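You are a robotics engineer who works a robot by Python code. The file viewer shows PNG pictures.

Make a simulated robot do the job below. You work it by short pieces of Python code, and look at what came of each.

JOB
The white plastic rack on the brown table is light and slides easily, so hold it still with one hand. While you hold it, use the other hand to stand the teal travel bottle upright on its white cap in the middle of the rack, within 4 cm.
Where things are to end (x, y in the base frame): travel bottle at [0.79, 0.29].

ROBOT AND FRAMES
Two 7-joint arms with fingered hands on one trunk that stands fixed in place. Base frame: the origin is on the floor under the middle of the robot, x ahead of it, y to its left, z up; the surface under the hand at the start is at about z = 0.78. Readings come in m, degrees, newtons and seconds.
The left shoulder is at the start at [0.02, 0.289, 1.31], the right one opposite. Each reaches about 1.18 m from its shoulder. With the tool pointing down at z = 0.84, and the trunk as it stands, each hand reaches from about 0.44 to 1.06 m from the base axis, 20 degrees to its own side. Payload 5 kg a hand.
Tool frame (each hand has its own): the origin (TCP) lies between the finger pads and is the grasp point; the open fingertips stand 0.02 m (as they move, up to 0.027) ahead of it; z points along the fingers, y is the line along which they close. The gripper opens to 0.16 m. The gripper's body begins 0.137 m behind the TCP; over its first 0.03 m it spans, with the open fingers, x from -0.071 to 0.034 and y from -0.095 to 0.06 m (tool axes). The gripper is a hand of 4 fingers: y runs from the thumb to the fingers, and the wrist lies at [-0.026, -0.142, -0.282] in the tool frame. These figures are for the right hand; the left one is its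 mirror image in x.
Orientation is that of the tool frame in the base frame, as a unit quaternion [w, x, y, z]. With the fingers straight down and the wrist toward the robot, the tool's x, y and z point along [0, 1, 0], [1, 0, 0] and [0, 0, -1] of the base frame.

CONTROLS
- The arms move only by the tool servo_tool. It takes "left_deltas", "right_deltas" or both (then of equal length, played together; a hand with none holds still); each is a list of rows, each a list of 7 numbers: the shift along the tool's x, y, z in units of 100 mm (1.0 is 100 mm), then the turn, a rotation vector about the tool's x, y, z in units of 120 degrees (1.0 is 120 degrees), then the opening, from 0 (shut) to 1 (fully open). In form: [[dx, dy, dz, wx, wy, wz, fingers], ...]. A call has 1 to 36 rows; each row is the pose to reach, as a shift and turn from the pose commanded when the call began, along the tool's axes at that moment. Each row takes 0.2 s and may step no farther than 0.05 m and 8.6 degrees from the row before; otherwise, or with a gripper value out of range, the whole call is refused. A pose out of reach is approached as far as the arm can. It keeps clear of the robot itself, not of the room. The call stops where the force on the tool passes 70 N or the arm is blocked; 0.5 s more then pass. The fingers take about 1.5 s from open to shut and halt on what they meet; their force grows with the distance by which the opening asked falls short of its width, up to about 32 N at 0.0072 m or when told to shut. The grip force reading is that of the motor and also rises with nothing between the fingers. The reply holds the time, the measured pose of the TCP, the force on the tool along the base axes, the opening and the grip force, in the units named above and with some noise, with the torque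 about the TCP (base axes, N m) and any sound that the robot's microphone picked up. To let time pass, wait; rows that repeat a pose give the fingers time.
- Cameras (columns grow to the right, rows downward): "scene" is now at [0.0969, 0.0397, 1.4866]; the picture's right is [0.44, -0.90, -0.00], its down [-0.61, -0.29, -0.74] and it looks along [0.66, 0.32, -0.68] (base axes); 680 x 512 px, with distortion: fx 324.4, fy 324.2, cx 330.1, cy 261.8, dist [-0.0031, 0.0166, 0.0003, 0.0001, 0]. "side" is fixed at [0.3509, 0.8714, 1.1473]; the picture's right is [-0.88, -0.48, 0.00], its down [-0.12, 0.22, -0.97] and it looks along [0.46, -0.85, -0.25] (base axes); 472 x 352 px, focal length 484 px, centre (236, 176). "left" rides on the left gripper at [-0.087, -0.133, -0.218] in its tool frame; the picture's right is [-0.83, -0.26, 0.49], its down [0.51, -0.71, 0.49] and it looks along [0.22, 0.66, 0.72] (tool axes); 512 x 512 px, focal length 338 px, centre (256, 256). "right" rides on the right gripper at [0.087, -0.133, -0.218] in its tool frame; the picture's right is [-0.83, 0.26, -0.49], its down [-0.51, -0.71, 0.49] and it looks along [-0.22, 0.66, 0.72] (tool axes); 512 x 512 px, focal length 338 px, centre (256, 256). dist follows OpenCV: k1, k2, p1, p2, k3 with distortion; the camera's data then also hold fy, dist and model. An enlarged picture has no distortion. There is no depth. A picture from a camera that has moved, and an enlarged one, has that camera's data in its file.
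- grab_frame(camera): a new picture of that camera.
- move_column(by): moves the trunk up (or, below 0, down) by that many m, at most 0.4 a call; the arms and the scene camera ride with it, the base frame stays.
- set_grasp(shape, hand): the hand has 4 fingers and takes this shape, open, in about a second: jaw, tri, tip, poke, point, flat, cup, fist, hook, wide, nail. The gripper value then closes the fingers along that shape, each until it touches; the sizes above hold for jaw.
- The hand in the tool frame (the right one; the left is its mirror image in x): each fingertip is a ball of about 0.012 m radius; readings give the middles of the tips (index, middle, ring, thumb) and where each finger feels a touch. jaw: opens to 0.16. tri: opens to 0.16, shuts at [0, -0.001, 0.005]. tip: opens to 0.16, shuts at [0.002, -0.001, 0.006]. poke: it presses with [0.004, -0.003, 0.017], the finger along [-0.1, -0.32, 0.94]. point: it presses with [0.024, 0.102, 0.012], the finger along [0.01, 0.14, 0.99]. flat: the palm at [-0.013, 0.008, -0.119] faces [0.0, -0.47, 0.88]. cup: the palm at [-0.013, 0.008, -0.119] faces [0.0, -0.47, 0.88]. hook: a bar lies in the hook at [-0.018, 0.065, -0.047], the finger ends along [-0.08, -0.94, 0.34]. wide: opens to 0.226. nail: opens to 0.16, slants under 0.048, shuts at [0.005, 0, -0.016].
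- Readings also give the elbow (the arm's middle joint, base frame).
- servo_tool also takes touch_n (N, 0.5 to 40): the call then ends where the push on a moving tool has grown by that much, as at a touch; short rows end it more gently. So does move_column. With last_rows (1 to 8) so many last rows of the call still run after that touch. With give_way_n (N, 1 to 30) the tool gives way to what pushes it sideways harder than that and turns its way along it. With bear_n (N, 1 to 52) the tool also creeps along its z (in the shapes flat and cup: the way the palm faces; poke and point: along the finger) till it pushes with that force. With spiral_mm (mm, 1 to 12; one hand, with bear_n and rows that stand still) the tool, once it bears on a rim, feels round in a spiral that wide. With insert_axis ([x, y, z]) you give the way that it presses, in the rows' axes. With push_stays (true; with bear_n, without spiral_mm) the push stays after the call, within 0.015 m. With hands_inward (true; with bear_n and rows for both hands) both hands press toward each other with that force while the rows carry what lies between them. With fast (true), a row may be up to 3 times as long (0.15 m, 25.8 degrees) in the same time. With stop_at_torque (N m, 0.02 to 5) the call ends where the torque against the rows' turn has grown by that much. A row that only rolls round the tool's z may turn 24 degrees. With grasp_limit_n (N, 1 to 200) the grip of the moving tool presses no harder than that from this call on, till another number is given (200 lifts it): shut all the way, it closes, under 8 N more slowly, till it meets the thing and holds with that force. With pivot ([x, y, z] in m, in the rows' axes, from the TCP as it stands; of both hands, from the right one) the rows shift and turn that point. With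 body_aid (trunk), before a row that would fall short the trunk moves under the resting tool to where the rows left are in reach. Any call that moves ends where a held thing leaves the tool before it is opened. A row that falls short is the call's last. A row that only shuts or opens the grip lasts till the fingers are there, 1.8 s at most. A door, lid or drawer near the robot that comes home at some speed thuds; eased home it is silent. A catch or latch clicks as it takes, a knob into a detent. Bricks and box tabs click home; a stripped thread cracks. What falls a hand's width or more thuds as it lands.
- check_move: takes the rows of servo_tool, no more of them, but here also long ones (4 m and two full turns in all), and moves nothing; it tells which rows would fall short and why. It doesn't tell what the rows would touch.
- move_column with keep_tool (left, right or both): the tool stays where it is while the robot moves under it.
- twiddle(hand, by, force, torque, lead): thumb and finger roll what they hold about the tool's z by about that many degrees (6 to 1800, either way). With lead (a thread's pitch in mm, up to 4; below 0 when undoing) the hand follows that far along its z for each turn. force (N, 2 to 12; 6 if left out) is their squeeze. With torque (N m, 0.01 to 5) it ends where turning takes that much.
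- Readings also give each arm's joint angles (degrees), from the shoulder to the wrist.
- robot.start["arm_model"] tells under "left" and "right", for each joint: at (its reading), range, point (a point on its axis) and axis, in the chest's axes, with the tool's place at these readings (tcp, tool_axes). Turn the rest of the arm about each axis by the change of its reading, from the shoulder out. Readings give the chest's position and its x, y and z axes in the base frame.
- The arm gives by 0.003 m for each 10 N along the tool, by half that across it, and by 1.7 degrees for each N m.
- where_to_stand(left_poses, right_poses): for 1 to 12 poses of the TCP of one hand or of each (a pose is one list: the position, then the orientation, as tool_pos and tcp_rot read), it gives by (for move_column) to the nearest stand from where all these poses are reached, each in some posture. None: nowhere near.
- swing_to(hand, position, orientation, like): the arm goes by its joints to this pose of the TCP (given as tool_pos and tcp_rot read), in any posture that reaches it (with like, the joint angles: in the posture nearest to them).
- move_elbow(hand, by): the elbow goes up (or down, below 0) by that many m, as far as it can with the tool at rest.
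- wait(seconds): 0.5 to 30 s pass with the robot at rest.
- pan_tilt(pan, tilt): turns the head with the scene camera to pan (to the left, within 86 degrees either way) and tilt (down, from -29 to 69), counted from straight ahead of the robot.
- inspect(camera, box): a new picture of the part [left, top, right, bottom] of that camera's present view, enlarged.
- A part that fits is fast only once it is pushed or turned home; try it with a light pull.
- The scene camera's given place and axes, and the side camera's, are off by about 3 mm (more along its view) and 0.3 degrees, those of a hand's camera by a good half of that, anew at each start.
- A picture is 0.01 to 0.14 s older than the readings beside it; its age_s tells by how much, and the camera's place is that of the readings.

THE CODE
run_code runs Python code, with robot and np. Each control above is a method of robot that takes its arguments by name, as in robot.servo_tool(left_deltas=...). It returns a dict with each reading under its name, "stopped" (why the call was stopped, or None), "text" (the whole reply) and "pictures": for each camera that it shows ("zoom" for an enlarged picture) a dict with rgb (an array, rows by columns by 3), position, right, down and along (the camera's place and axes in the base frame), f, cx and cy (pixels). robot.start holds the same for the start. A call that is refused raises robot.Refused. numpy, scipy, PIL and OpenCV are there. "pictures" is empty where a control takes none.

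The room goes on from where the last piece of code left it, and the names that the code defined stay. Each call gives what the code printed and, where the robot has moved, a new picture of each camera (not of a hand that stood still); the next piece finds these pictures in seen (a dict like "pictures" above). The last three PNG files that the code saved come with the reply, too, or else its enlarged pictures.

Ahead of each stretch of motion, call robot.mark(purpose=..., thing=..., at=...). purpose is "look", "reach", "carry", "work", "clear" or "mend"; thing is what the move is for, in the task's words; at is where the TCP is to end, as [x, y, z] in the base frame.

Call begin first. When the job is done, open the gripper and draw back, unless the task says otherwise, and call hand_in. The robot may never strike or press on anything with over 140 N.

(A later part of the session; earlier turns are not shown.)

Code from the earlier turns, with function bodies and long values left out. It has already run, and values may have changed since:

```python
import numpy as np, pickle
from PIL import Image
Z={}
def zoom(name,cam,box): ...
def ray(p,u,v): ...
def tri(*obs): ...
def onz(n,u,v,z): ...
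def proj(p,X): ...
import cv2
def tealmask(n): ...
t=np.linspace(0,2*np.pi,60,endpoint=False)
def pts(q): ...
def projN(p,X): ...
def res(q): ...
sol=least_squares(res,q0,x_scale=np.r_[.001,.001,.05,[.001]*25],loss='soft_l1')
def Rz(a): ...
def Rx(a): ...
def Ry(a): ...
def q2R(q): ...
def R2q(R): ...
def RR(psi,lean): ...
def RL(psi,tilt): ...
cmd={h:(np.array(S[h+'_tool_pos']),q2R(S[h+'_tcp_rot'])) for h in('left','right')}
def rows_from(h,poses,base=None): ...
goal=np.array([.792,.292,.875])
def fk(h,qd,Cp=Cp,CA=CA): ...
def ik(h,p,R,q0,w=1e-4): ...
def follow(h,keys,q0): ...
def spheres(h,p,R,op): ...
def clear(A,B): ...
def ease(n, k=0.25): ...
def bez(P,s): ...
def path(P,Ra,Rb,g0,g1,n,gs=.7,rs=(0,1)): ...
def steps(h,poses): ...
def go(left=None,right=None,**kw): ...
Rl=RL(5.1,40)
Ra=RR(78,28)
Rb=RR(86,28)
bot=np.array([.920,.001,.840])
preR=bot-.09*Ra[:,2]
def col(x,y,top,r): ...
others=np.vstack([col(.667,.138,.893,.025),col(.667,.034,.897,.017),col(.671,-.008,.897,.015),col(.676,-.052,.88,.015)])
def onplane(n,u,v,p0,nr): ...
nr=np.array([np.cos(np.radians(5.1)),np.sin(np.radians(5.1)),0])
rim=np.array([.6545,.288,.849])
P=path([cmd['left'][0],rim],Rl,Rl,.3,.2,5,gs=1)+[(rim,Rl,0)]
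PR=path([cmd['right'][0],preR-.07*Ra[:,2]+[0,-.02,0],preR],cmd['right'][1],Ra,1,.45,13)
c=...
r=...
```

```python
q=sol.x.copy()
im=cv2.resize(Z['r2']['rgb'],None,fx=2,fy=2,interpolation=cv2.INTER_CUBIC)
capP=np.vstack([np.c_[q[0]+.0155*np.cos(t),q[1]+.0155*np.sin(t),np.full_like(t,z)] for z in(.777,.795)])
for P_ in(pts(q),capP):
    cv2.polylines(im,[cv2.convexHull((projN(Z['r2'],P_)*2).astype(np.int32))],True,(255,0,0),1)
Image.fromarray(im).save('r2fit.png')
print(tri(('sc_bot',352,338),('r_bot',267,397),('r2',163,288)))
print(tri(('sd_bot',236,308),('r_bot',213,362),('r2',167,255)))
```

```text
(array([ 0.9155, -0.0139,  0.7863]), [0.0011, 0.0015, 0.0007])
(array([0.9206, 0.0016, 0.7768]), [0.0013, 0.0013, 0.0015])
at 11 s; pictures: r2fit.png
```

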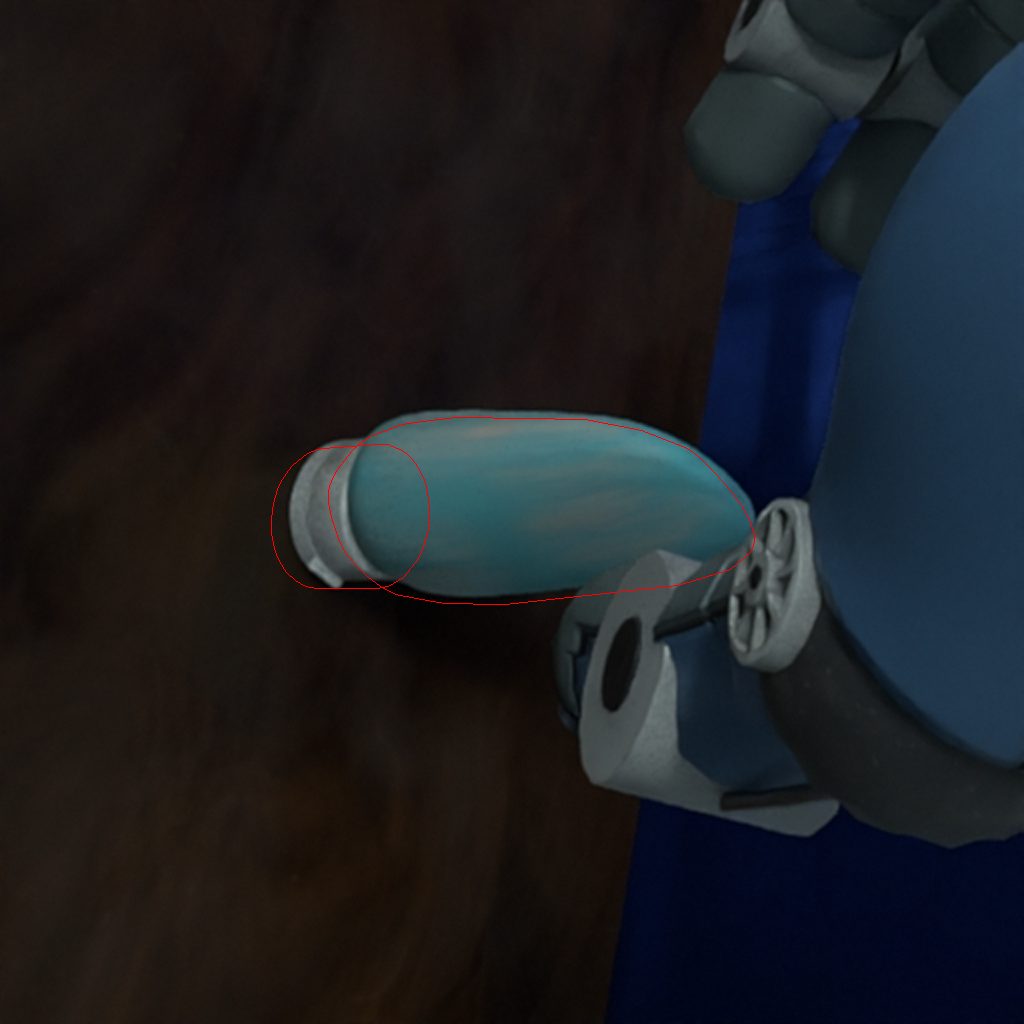

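```python
bc=np.array([.920,.0025,.836]);bot=bc-Ra@np.array([-.003,-.0005,.005]);print(bot)
cmd['right']=((cmd['right'][0]+np.array(r['right_tool_pos']))/2,cmd['right'][1])
P=path([cmd['right'][0],bot],Ra,Ra,.45,.34,6,gs=1)+[(bot,Ra,0)]
robot.mark(purpose='reach',thing='teal travel bottle',at=bot.tolist())
r=go(right=P,grasp_limit_n=12)
zoom('sd_bot3','side',[160,165,240,230])
zoom('sc_bot3','scene',[420,220,500,300])
zoom('r3','right',[130,250,350,470])
```

```text
[0.91521693 0.00402784 0.83900632]
time: 14.7
left_tool_pos: [0.6545, 0.2894, 0.8499]
left_tcp_rot: [0.232, 0.635, 0.693, 0.252]
left_ft_force: [0.3, -0.7, 2.4]
left_ft_torque: [-0.03, 0.05, 0.02]
left_opening: 0.0048
left_gripper_force: 8.4
left_shape: jaw
left_fingertips: [[-0.0098, 0.013, 0.0069], [0.0183, 0.0138, 0.0066], [0.0487, 0.0188, 0.001], [0.0003, -0.0195, 0.0046]]
left_touch: [[-0.0098, 0.0033, 0.004], [0.0197, 0.004, 0.0034], -, [-0.0003, -0.0083, 0.0077]]
left_joint angles: [102.7, -9.5, -6.0, 123.3, 10.8, 95.9, 11.9]
left_elbow: [0.4574, 0.2183, 1.3738]
right_tool_pos: [0.9129, 0.0045, 0.8397]
right_tcp_rot: [0.241, 0.101, 0.965, -0.025]
right_ft_force: [-0.2, -0.3, 0.3]
right_ft_torque: [-0.01, 0.03, -0.04]
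right_opening: 0.0252
right_gripper_force: 12.2
right_shape: jaw
right_fingertips: [[0.0107, 0.0236, 0.0063], [-0.0187, 0.0229, 0.0059], [-0.0482, 0.0183, 0.0001], [0.0012, -0.0238, 0.0042]]
right_touch: [[0.0106, 0.0153, 0.0067], [-0.0168, 0.0139, 0.0063], -, [-0.0006, -0.0131, 0.0069]]
right_joint angles: [101.7, -9.5, 9.4, 55.4, 67.1, -19.9, -138.5]
right_elbow: [0.4583, -0.2087, 1.3679]
right joints allow a turn about the tool's z of: [10.0, -30.0]
trunk travel left (down, up): [-0.312, 0.378]
chest position: [0.0119, 0.0016, 1.311]
chest axes: [[1.0, 0.0, -0.0087], [0.0, 1.0, -0.0009], [0.0087, 0.0009, 1.0]]
head pan, tilt: [25.9, 42.1]
sd_bot3 {'position': array([0.3509, 0.8714, 1.1473]), 'right': array([-0.8774, -0.4798,  0.    ]), 'down': array([-0.1185,  0.2167, -0.969 ]), 'along': array([ 0.4649, -0.8502, -0.247 ]), 'f': 2618.6, 'cx': 431.0, 'cy': 59.6, 'age_s': 0.051, 'rgb': (352, 472, 3)}
sc_bot3 {'position': array([0.0982, 0.0378, 1.4875]), 'right': array([ 0.4366, -0.8997, -0.003 ]), 'down': array([-0.6093, -0.2932, -0.7367]), 'along': array([ 0.6619,  0.3235, -0.6762]), 'f': 2078.2, 'cx': -491.8, 'cy': 268.1, 'age_s': 0.027, 'rgb': (513, 680, 3)}
r3 {'position': array([ 0.7098, -0.0909,  0.9913]), 'right': array([0.5508, 0.1481, 0.8213]), 'down': array([ 0.5154, -0.8345, -0.1951]), 'along': array([ 0.6564,  0.5308, -0.536 ]), 'f': 786.0, 'cx': 293.2, 'cy': 14.0, 'age_s': 0.028, 'rgb': (512, 512, 3)}
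at 15 s; pictures: scene, right, side, sd_bot3.png, sc_bot3.png, r3.png
```

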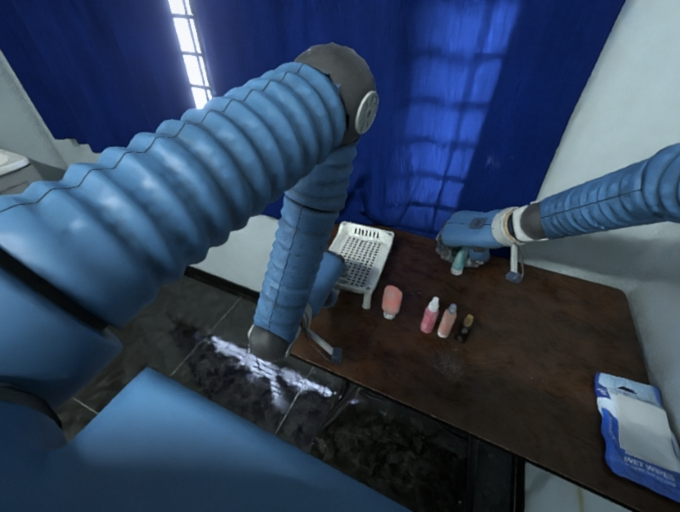

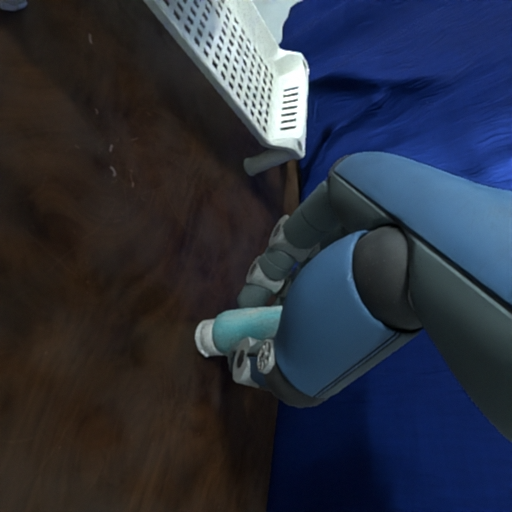

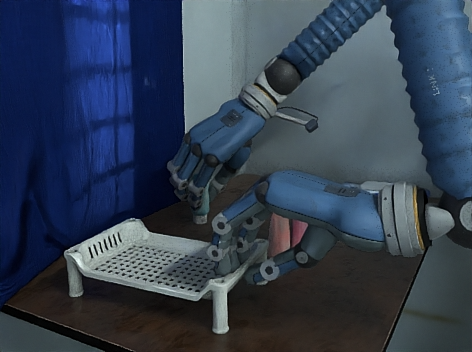

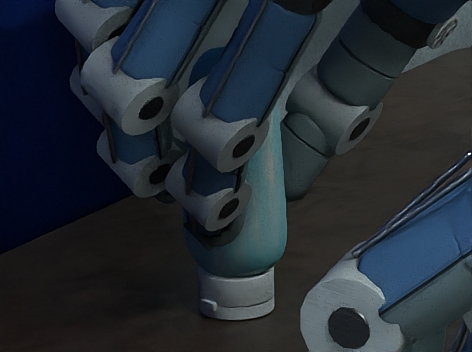

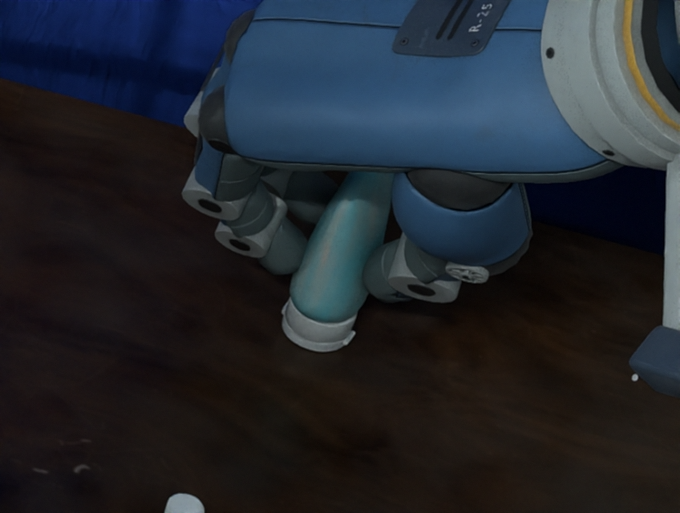

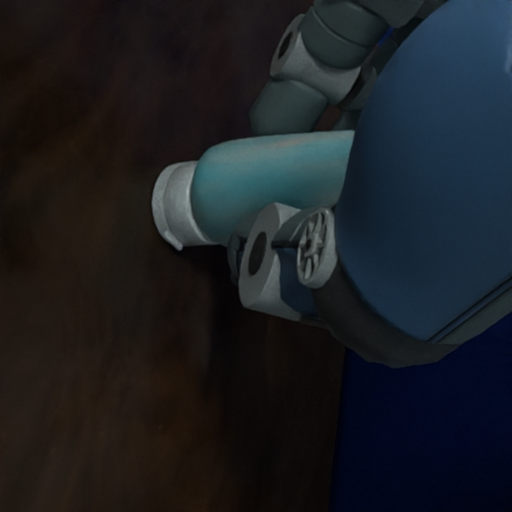

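```python
pg=(np.array(r['right_tool_pos'])+bot)/2
base_t=Ra.T@(np.array([.920,.0028,.777])-pg)     # cap's underside in the tool frame
goal=np.array([.790,.292,.813])-Rb@base_t;print(goal)
above=goal+[0,0,.018]
P=path([cmd['right'][0],bot+[-.005,0,.15],goal+[0,-.02,.12],above],Ra,Rb,0,0,15)
print(steps('right',P))
B=spheres('left',rim,Rl,.01)
for p,R,g in P:
    A=spheres('right',p,R,.03);print((p+R@base_t).round(3),round(clear(A,B),3),round(clear(A,others),3))
c=robot.check_move(right_deltas=rows_from('right',P+[(goal,Rb,0)]))['text'];print(c)
if c.startswith('every'):
    robot.mark(purpose='carry',thing='teal travel bottle',at=goal.tolist())
    r=go(right=P)
    zoom('sd4','side',[100,160,240,300])
    zoom('sc4','scene',[320,215,410,305])
    zoom('r4','right',[130,250,350,470])
```

```text
[0.78391255 0.29262277 0.87535316]
(np.float64(0.03756526458708019), np.float64(0.6509026188660074))
[0.921 0.003 0.787] 0.254 0.096
[0.919 0.006 0.805] 0.251 0.112
[0.913 0.016 0.829] 0.244 0.128
[0.904 0.035 0.854] 0.23 0.143
[0.891 0.06  0.873] 0.211 0.155
[0.877 0.09  0.887] 0.188 0.165
[0.862 0.123 0.896] 0.163 0.162
[0.846 0.157 0.9  ] 0.14 0.153
[0.831 0.19  0.898] 0.119 0.14
[0.817 0.222 0.892] 0.103 0.132
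[0.805 0.25  0.881] 0.088 0.126
[0.796 0.272 0.866] 0.074 0.122
[0.792 0.285 0.85 ] 0.061 0.117
[0.79  0.29  0.838] 0.053 0.112
[0.79  0.292 0.831] 0.049 0.109
every row is in reach
right fingertips at the last pose, as now bent (base frame): [[0.777, 0.317, 0.866], [0.804, 0.314, 0.88], [0.826, 0.308, 0.899], [0.782, 0.268, 0.873]]
time: 18.7
left_tool_pos: [0.6545, 0.2897, 0.8497]
left_tcp_rot: [0.23, 0.635, 0.694, 0.25]
left_ft_force: [-1.0, 0.6, 3.5]
left_ft_torque: [-0.03, 0.07, 0.02]
left_opening: 0.0047
left_gripper_force: 8.0
left_shape: jaw
left_fingertips: [[-0.0098, 0.013, 0.0069], [0.0183, 0.0138, 0.0066], [0.0487, 0.0188, 0.001], [0.0003, -0.0195, 0.0046]]
left_touch: [[-0.0104, 0.0023, 0.004], [0.0202, 0.0045, 0.0036], -, [-0.0004, -0.0074, 0.0068]]
left_joint angles: [103.2, -9.6, -5.8, 123.5, 11.0, 95.7, 11.8]
left_elbow: [0.4587, 0.2167, 1.3744]
right_tool_pos: [0.7829, 0.2903, 0.8934]
right_tcp_rot: [0.24, 0.033, 0.97, -0.008]
right_ft_force: [0.1, -0.2, -1.3]
right_ft_torque: [0.04, 0.01, -0.02]
right_opening: 0.0252
right_gripper_force: 12.2
right_shape: jaw
right_fingertips: [[0.0107, 0.0236, 0.0063], [-0.0187, 0.0229, 0.0059], [-0.0482, 0.0183, 0.0001], [0.0012, -0.0238, 0.0042]]
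right_touch: [[0.0099, 0.0151, 0.0072], [-0.0169, 0.0129, 0.0059], -, [-0.0001, -0.013, 0.0064]]
right_joint angles: [105.9, -23.5, 29.4, 57.2, 0.0, -7.7, -73.6]
right_elbow: [0.4144, -0.0936, 1.3892]
right joints allow a turn about the tool's z of: [0.0, -20.0]
trunk travel left (down, up): [-0.312, 0.378]
chest position: [0.0108, 0.0025, 1.307]
chest axes: [[1.0, 0.0, -0.0081], [0.0, 1.0, -0.0026], [0.0081, 0.0026, 1.0]]
head pan, tilt: [25.9, 42.1]
sd4 {'position': array([0.3509, 0.8714, 1.1473]), 'right': array([-0.8774, -0.4798,  0.    ]), 'down': array([-0.1185,  0.2167, -0.969 ]), 'along': array([ 0.4649, -0.8502, -0.247 ]), 'f': 1215.8, 'cx': 401.9, 'cy': 40.2, 'age_s': 0.028, 'rgb': (352, 472, 3)}
sc4 {'position': array([0.0973, 0.0403, 1.4847]), 'right': array([ 0.4367, -0.8996, -0.0012]), 'down': array([-0.6089, -0.2945, -0.7366]), 'along': array([ 0.6623,  0.3224, -0.6763]), 'f': 1847.7, 'cx': 141.1, 'cy': 266.8, 'age_s': 0.038, 'rgb': (513, 680, 3)}
r4 {'position': array([0.5949, 0.1711, 1.0458]), 'right': array([0.526 , 0.223 , 0.8207]), 'down': array([ 0.628 , -0.7526, -0.198 ]), 'along': array([ 0.5735,  0.6196, -0.5359]), 'f': 786.0, 'cx': 293.2, 'cy': 14.0, 'age_s': 0.038, 'rgb': (512, 512, 3)}
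at 19 s; pictures: scene, right, side, sd4.png, sc4.png, r4.png
```

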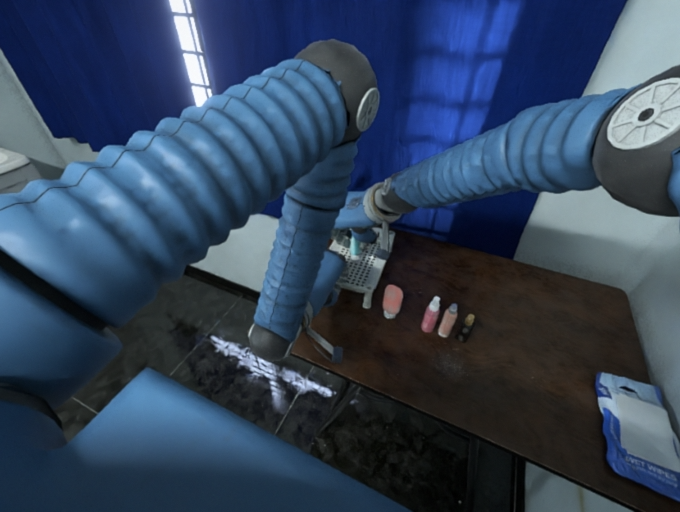

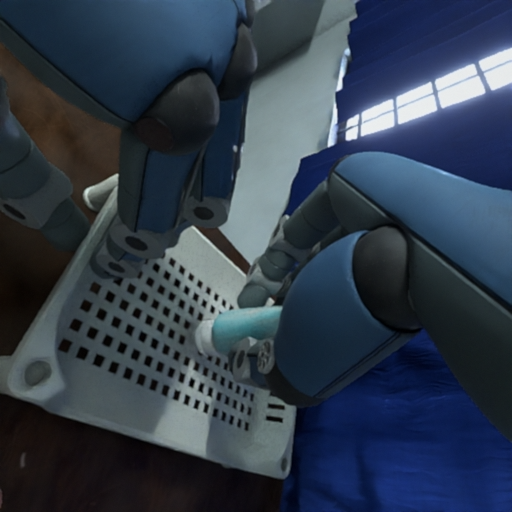

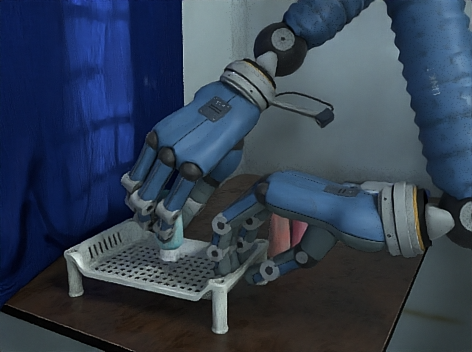

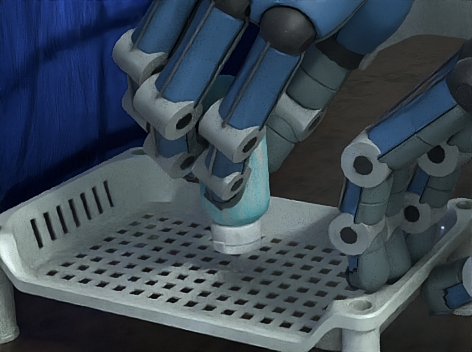

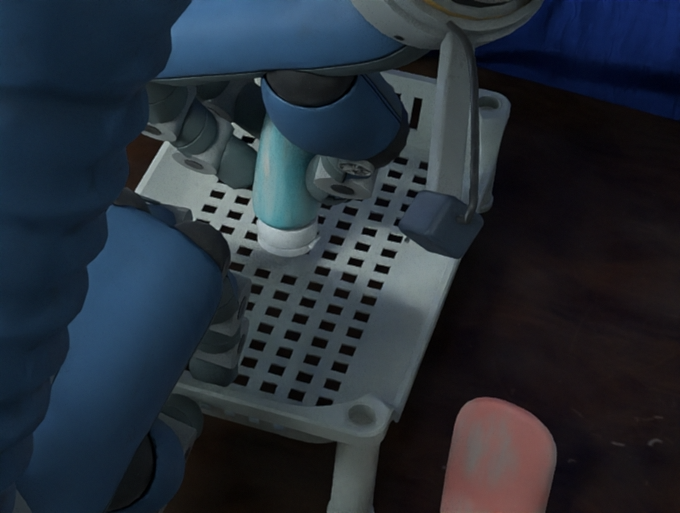

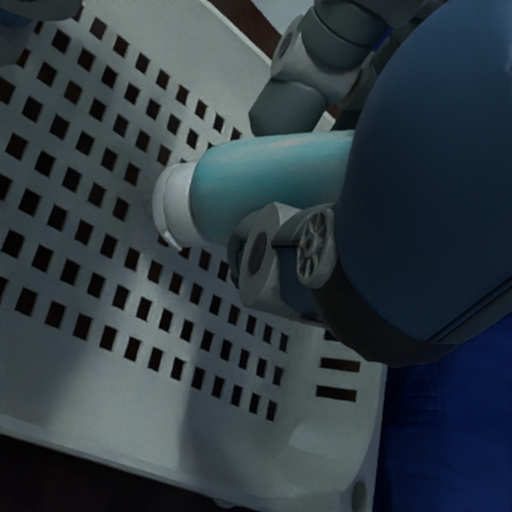

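```python
p0=cmd['right'][0].copy()
P=[(p0+[0,.001,-d],Rb,0) for d in(.005,.010,.0135,.016,.018,.020,.022,.024,.026)]
robot.mark(purpose='carry',thing='teal travel bottle',at=goal.tolist())
r=go(right=P,touch_n=2.5)
print(r['stopped'])
zoom('sd5','side',[135,205,215,285])
zoom('sc5','scene',[330,230,385,285])
zoom('r5','right',[130,250,350,470])
```

```text
time: 20.8
left_tool_pos: [0.6545, 0.2897, 0.8497]
left_tcp_rot: [0.23, 0.635, 0.694, 0.25]
left_ft_force: [0.4, 0.8, 2.8]
left_ft_torque: [-0.05, 0.0, -0.01]
left_opening: 0.0047
left_gripper_force: 8.4
left_shape: jaw
left_fingertips: [[-0.0098, 0.013, 0.0069], [0.0183, 0.0138, 0.0066], [0.0487, 0.0188, 0.001], [0.0003, -0.0195, 0.0046]]
left_touch: [[-0.01, 0.0032, 0.0042], [0.02, 0.0047, 0.003], -, [0.0, -0.007, 0.0066]]
left_joint angles: [103.0, -9.6, -5.8, 123.4, 11.0, 95.7, 11.8]
left_elbow: [0.4587, 0.2167, 1.3744]
right_tool_pos: [0.7823, 0.2936, 0.8756]
right_tcp_rot: [0.241, 0.033, 0.97, -0.007]
right_ft_force: [0.1, -0.6, 1.0]
right_ft_torque: [0.03, 0.01, -0.01]
right_opening: 0.0251
right_gripper_force: 12.0
right_shape: jaw
right_fingertips: [[0.0107, 0.0236, 0.0063], [-0.0187, 0.0229, 0.0059], [-0.0482, 0.0183, 0.0001], [0.0012, -0.0238, 0.0042]]
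right_touch: [[0.0105, 0.0148, 0.0069], [-0.0171, 0.0123, 0.0061], -, [0.0004, -0.0129, 0.0061]]
right_joint angles: [103.5, -23.5, 29.8, 55.8, -5.4, -7.2, -69.8]
right_elbow: [0.4178, -0.0949, 1.3741]
right joints allow a turn about the tool's z of: [0.0, -20.0]
trunk travel left (down, up): [-0.311, 0.379]
chest position: [0.0098, 0.0028, 1.3085]
chest axes: [[1.0, 0.0, -0.008], [0.0, 1.0, -0.0025], [0.008, 0.0025, 1.0]]
head pan, tilt: [25.9, 42.1]
stopped in row 8 (right hand): the force on the tool changed by as much as was asked; the commanded pose now lies on the row's line, as far along as the tool got
stopped in row 8 (right hand): the force on the tool changed by as much as was asked; the commanded pose now lies on the row's line, as far along as the tool got
sd5 {'position': array([0.3509, 0.8714, 1.1473]), 'right': array([-0.8774, -0.4798,  0.    ]), 'down': array([-0.1185,  0.2167, -0.969 ]), 'along': array([ 0.4649, -0.8502, -0.247 ]), 'f': 2127.6, 'cx': 504.4, 'cy': -127.6, 'age_s': 0.036, 'rgb': (352, 472, 3)}
sc5 {'position': array([0.0971, 0.0402, 1.4857]), 'right': array([ 0.4367, -0.8996, -0.0012]), 'down': array([-0.6088, -0.2945, -0.7367]), 'along': array([ 0.6624,  0.3224, -0.6762]), 'f': 3024.6, 'cx': 84.4, 'cy': 297.0, 'age_s': 0.045, 'rgb': (513, 680, 3)}
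r5 {'position': array([0.5933, 0.1715, 1.0289]), 'right': array([0.5273, 0.2208, 0.8205]), 'down': array([ 0.6253, -0.7545, -0.1989]), 'along': array([ 0.5753,  0.618 , -0.5359]), 'f': 786.0, 'cx': 293.2, 'cy': 14.0, 'age_s': 0.046, 'rgb': (512, 512, 3)}
at 21 s; pictures: scene, right, side, sd5.png, sc5.png, r5.png
```

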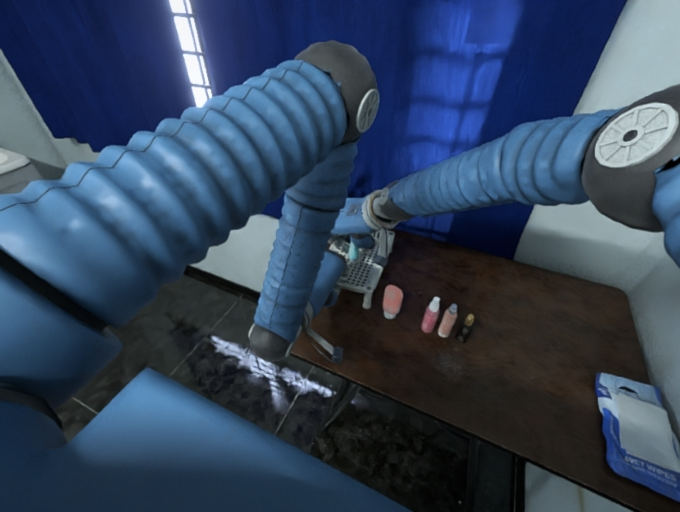

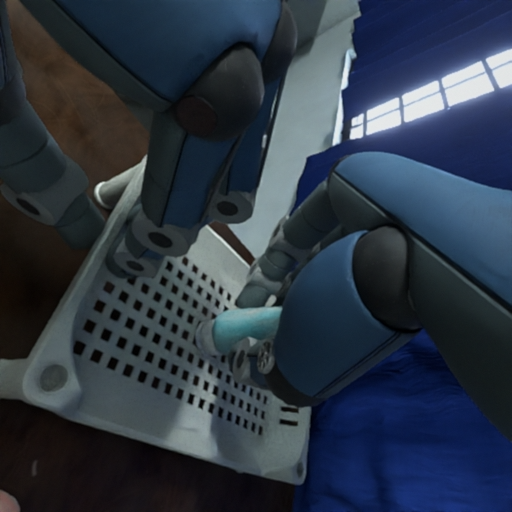

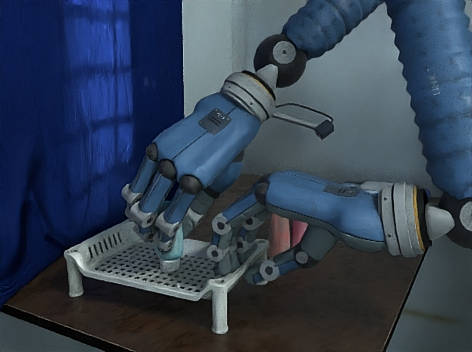

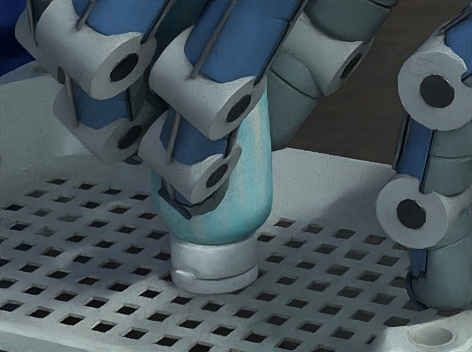

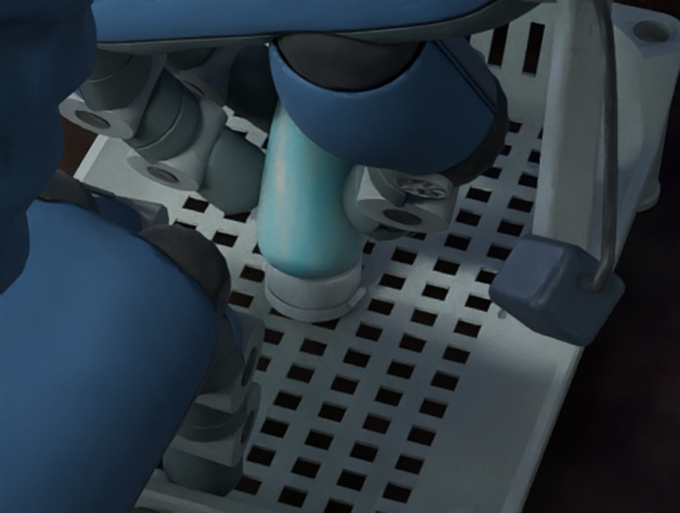

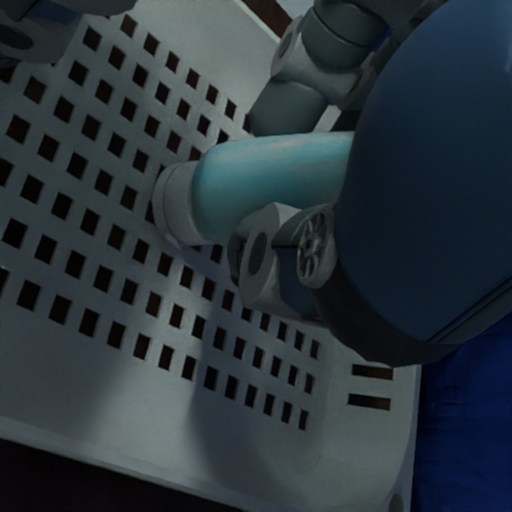

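```python
p0=np.array(r['right_tool_pos']);cmd['right']=(p0,Rb)
endR=np.array([.76,.10,1.04])
P=[(p0,Rb,.25),(p0,Rb,.42)]+path([p0,p0+[-.005,0,.13],p0+[-.015,-.02,.18],endR],Rb,Ra,.42,.6,12,gs=1)
print(steps('right',P))
teal2=np.array([[.789+dx,.293,z,rr] for dx in(-.01,.01) for z,rr in((.84,.017),(.86,.016),(.88,.014),(.90,.012),(.915,.011))])
for p,R,g in P:
    A=spheres('right',p,R,g*.16);print(p.round(3),round(clear(A,teal2),3),round(clear(A,B),3))
c=robot.check_move(right_deltas=rows_from('right',P))['text'];print(c)
if c.startswith('every') and steps('right',P)[0]<.05:
    robot.mark(purpose='clear',thing='teal travel bottle',at=endR.tolist())
    r=go(right=P)
    zoom('sd6','side',[50,165,290,345])
    zoom('sc6','scene',[295,205,415,325])
```

```text
(np.float64(0.03819532470823913), np.float64(0.8136282735825092))
[0.782 0.294 0.876] 0.006 0.034
[0.782 0.294 0.876] 0.018 0.034
[0.782 0.294 0.888] 0.02 0.043
[0.781 0.293 0.912] 0.022 0.058
[0.779 0.29  0.943] 0.027 0.076
[0.777 0.285 0.971] 0.039 0.088
[0.774 0.276 0.994] 0.054 0.097
[0.772 0.262 1.012] 0.067 0.104
[0.77  0.243 1.027] 0.079 0.109
[0.767 0.217 1.036] 0.09 0.112
[0.765 0.185 1.042] 0.104 0.117
[0.762 0.147 1.043] 0.124 0.129
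[0.761 0.116 1.041] 0.142 0.14
[0.76 0.1  1.04] 0.153 0.147
every row is in reach
right fingertips at the last pose, as now bent (base frame): [[0.758, 0.124, 1.029], [0.784, 0.118, 1.043], [0.805, 0.109, 1.062], [0.756, 0.076, 1.036]]
time: 26.1
left_tool_pos: [0.6541, 0.291, 0.8504]
left_tcp_rot: [0.23, 0.635, 0.694, 0.25]
left_ft_force: [-0.2, 0.3, -0.1]
left_ft_torque: [0.0, 0.01, 0.0]
left_opening: 0.0047
left_gripper_force: 8.2
left_shape: jaw
left_fingertips: [[-0.0098, 0.013, 0.0069], [0.0183, 0.0138, 0.0066], [0.0487, 0.0188, 0.001], [0.0003, -0.0195, 0.0046]]
left_touch: [[-0.0105, 0.0032, 0.0034], [0.02, 0.0045, 0.0031], -, [-0.0001, -0.0083, 0.0072]]
left_joint angles: [103.0, -9.5, -6.0, 123.3, 10.8, 95.6, 11.9]
left_elbow: [0.4587, 0.2173, 1.3766]
right_tool_pos: [0.7601, 0.0947, 1.0408]
right_tcp_rot: [0.241, 0.101, 0.965, -0.025]
right_ft_force: [-0.3, -1.1, 0.5]
right_ft_torque: [0.0, 0.01, -0.04]
right_opening: 0.0953
right_gripper_force: 0.1
right_shape: jaw
right_fingertips: [[0.0109, 0.0602, 0.0064], [-0.0197, 0.0605, 0.0061], [-0.0473, 0.0612, 0.0005], [-0.0009, -0.061, 0.0045]]
right_joint angles: [130.2, -4.3, 31.1, 91.5, -6.5, -0.4, -65.1]
right_elbow: [0.3769, -0.2393, 1.5745]
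right joints allow a turn about the tool's z of: [100.0, -100.0]
trunk travel left (down, up): [-0.311, 0.379]
chest position: [0.0098, 0.0015, 1.3082]
chest axes: [[1.0, -0.0001, -0.008], [0.0001, 1.0, -0.0014], [0.008, 0.0014, 1.0]]
head pan, tilt: [25.9, 42.1]
sd6 {'position': array([0.3509, 0.8714, 1.1473]), 'right': array([-0.8774, -0.4798,  0.    ]), 'down': array([-0.1185,  0.2167, -0.969 ]), 'along': array([ 0.4649, -0.8502, -0.247 ]), 'f': 945.6, 'cx': 365.1, 'cy': 21.5, 'age_s': 0.037, 'rgb': (352, 472, 3)}
sc6 {'position': array([0.097 , 0.0385, 1.4858]), 'right': array([ 0.4366, -0.8997, -0.0022]), 'down': array([-0.6087, -0.2936, -0.7371]), 'along': array([ 0.6624,  0.3231, -0.6758]), 'f': 1386.4, 'cx': 233.5, 'cy': 242.9, 'age_s': 0.047, 'rgb': (513, 680, 3)}
at 26 s; pictures: scene, right, side, sd6.png, sc6.png
```

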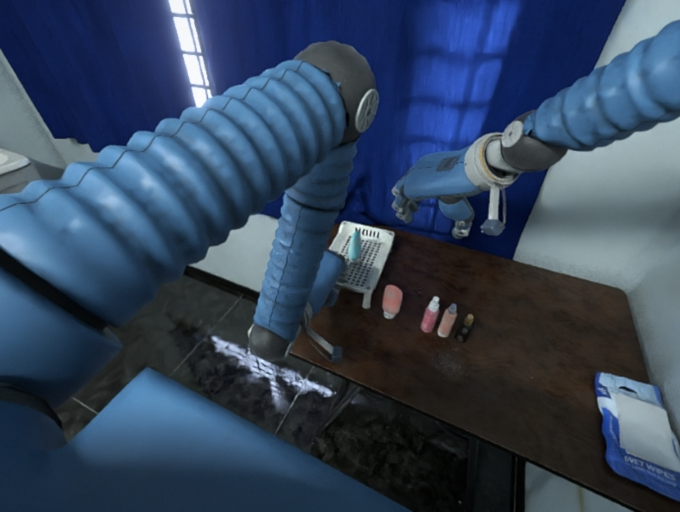

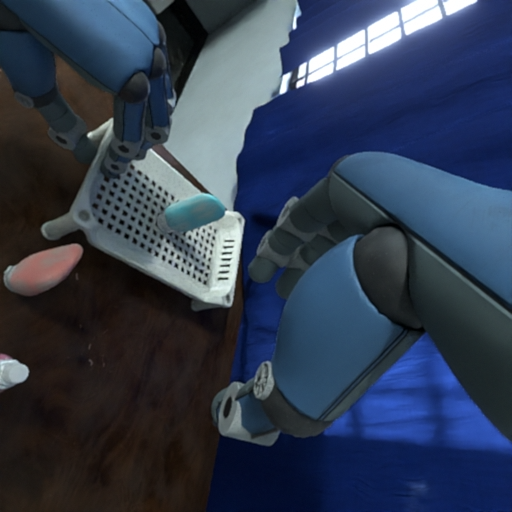

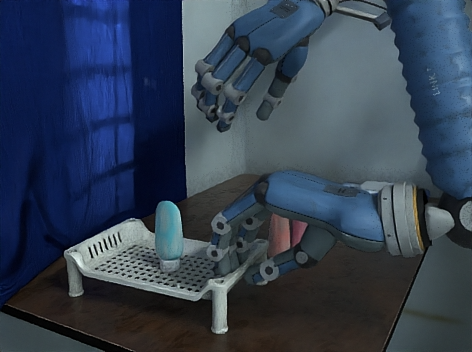

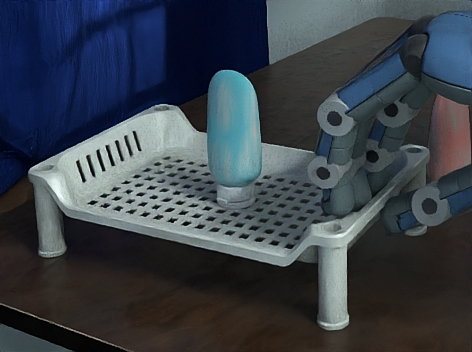

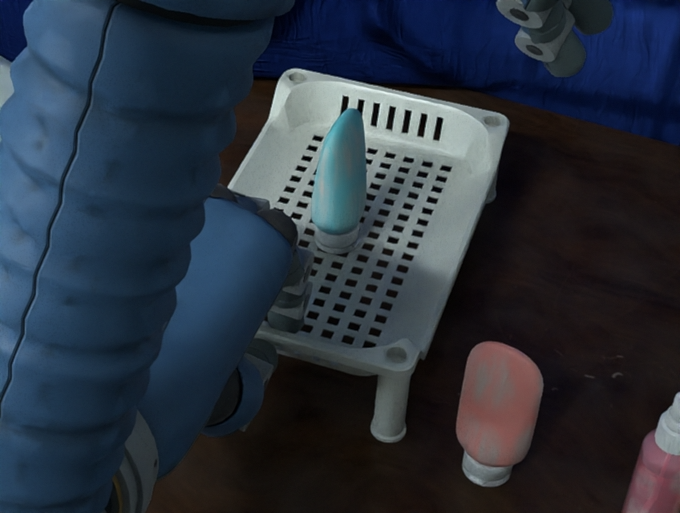

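```python
p0=cmd['left'][0].copy();endL=np.array([.60,.38,1.01]);Re=RL(5.1,25)
P=[(p0,Rl,.3)]+path([p0,p0-.10*Rl[:,2],p0+[-.06,.02,.12],endL],Rl,Re,.3,.6,9,gs=1,rs=(.25,1))
print(steps('left',P))
c=robot.check_move(left_deltas=rows_from('left',P))['text'];print(c)
if c.startswith('every') and steps('left',P)[0]<.05:
    robot.mark(purpose='clear',thing='white plastic rack',at=endL.tolist())
    r=go(left=P)
    zoom('sd7','side',[50,165,290,345])
    zoom('sc7','scene',[295,205,415,325])
    zoom('r7','right',[60,110,260,310])
```

```text
(np.float64(0.029887999337056638), np.float64(2.7120942452750296))
every row is in reach
left fingertips at the last pose, as now bent (base frame): [[0.615, 0.372, 1.011], [0.613, 0.401, 1.012], [0.613, 0.43, 1.02], [0.584, 0.379, 1.0]]
time: 29.8
left_tool_pos: [0.6003, 0.38, 1.0142]
left_tcp_rot: [0.146, 0.66, 0.72, 0.159]
left_ft_force: [0.3, 0.8, 0.2]
left_ft_torque: [0.01, -0.03, 0.04]
left_opening: 0.0951
left_gripper_force: 0.0
left_shape: jaw
left_fingertips: [[-0.0108, 0.0598, 0.0059], [0.0202, 0.0596, 0.0068], [0.0488, 0.0608, 0.0003], [0.001, -0.062, 0.004]]
left_joint angles: [136.2, -5.2, -19.7, 141.9, -14.1, 68.5, 17.9]
left_elbow: [0.3518, 0.261, 1.6063]
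right_tool_pos: [0.7601, 0.0945, 1.0405]
right_tcp_rot: [0.241, 0.101, 0.965, -0.025]
right_ft_force: [-0.3, 0.1, 0.4]
right_ft_torque: [0.01, 0.03, -0.02]
right_opening: 0.0953
right_gripper_force: 0.1
right_shape: jaw
right_fingertips: [[0.0109, 0.0602, 0.0064], [-0.0197, 0.0605, 0.0061], [-0.0473, 0.0612, 0.0005], [-0.0009, -0.061, 0.0045]]
right_joint angles: [130.2, -4.2, 31.2, 91.5, -6.5, -0.5, -65.1]
right_elbow: [0.3765, -0.2384, 1.5748]
left joints allow a turn about the tool's z of: [210.0, -340.0]
trunk travel left (down, up): [-0.311, 0.379]
chest position: [0.0093, 0.0026, 1.3068]
chest axes: [[1.0, 0.0, -0.0076], [0.0, 1.0, -0.0017], [0.0076, 0.0017, 1.0]]
head pan, tilt: [25.9, 42.1]
sd7 {'position': array([0.3509, 0.8714, 1.1473]), 'right': array([-0.8774, -0.4798,  0.    ]), 'down': array([-0.1185,  0.2167, -0.969 ]), 'along': array([ 0.4649, -0.8502, -0.247 ]), 'f': 945.6, 'cx': 365.1, 'cy': 21.5, 'age_s': 0.034, 'rgb': (352, 472, 3)}
sc7 {'position': array([0.0964, 0.039 , 1.4848]), 'right': array([ 0.4366, -0.8996, -0.0018]), 'down': array([-0.6084, -0.2938, -0.7372]), 'along': array([ 0.6627,  0.323 , -0.6757]), 'f': 1386.4, 'cx': 233.5, 'cy': 242.9, 'age_s': 0.044, 'rgb': (513, 680, 3)}
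r7 {'position': array([5.5570e-01, 1.1000e-03, 1.1923e+00]), 'right': array([0.5487, 0.1497, 0.8225]), 'down': array([ 0.5172, -0.8337, -0.1934]), 'along': array([ 0.6567,  0.5316, -0.535 ]), 'f': 864.6, 'cx': 501.8, 'cy': 373.8, 'age_s': 0.044, 'rgb': (512, 512, 3)}
at 30 s; pictures: scene, left, side, sd7.png, sc7.png, r7.png
```

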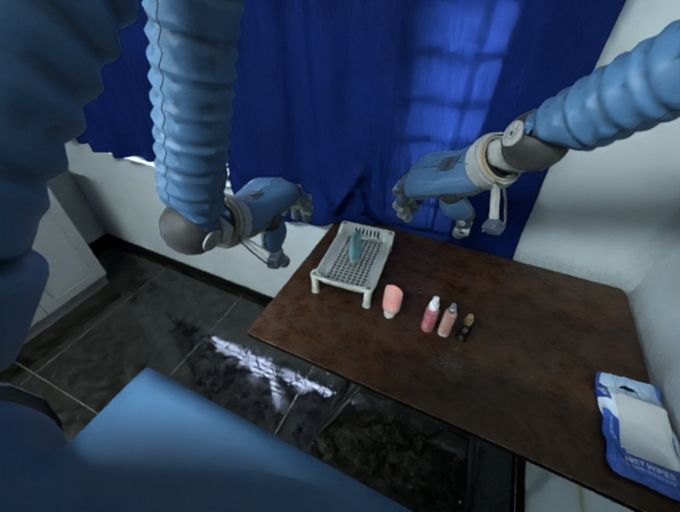

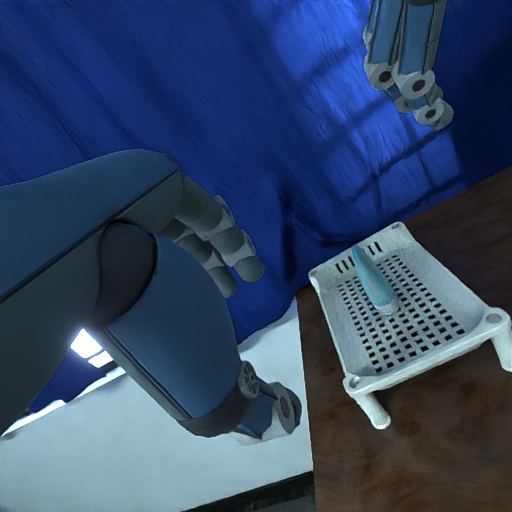

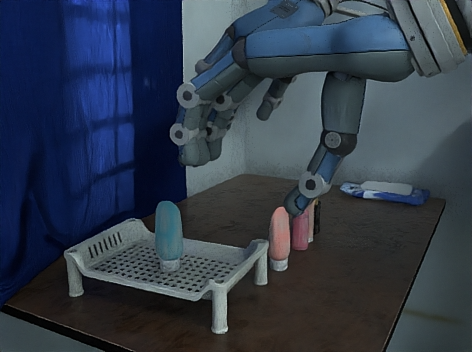

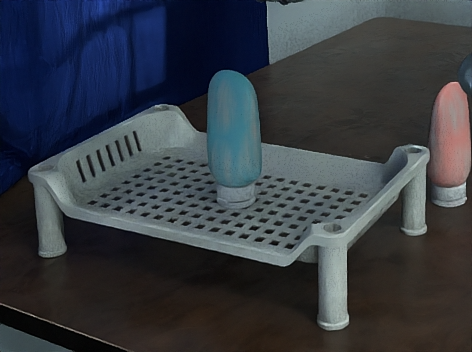

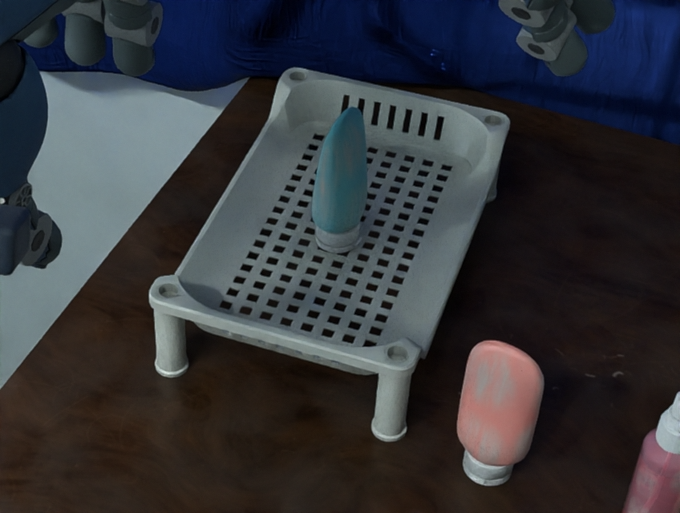

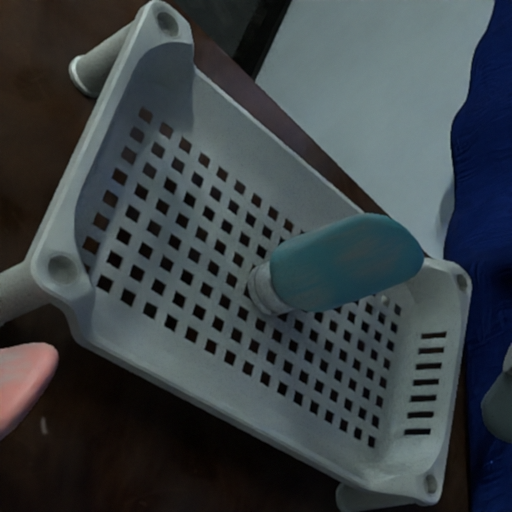

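```python
print('base',tri(('sc7',338,240),('sd7',236,200),('r7',269,288)))
print('top',tri(('sc7',351,111),('sd7',229,72),('r7',412,240)))
Hs=[tri(('sc7',169,291),('sd7',333,227),('r7',167,24))[0],tri(('sc7',297,76),('sd7',45,168),('r7',462,282))[0],tri(('sc7',493,121),('sd7',161,108),('r7',431,484))[0],tri(('sc7',397,353),('sd7',414,150),('r7',62,269))[0]]
print(np.array(Hs),np.mean(Hs,0))
```

```text
base (array([0.7888, 0.2938, 0.8145]), [0.0006, 0.0016, 0.0015])
top (array([0.792 , 0.2926, 0.9248]), [0.0031, 0.0025, 0.0011])
[[0.6581 0.3592 0.8499]
 [0.9111 0.3802 0.8505]
 [0.9237 0.2259 0.8503]
 [0.6704 0.2057 0.8501]] [0.790825 0.29275  0.8502  ]
at 30 s; pictures: none, as the robot has not moved
```

Request:
hand_in()

```text
Handed in.
```

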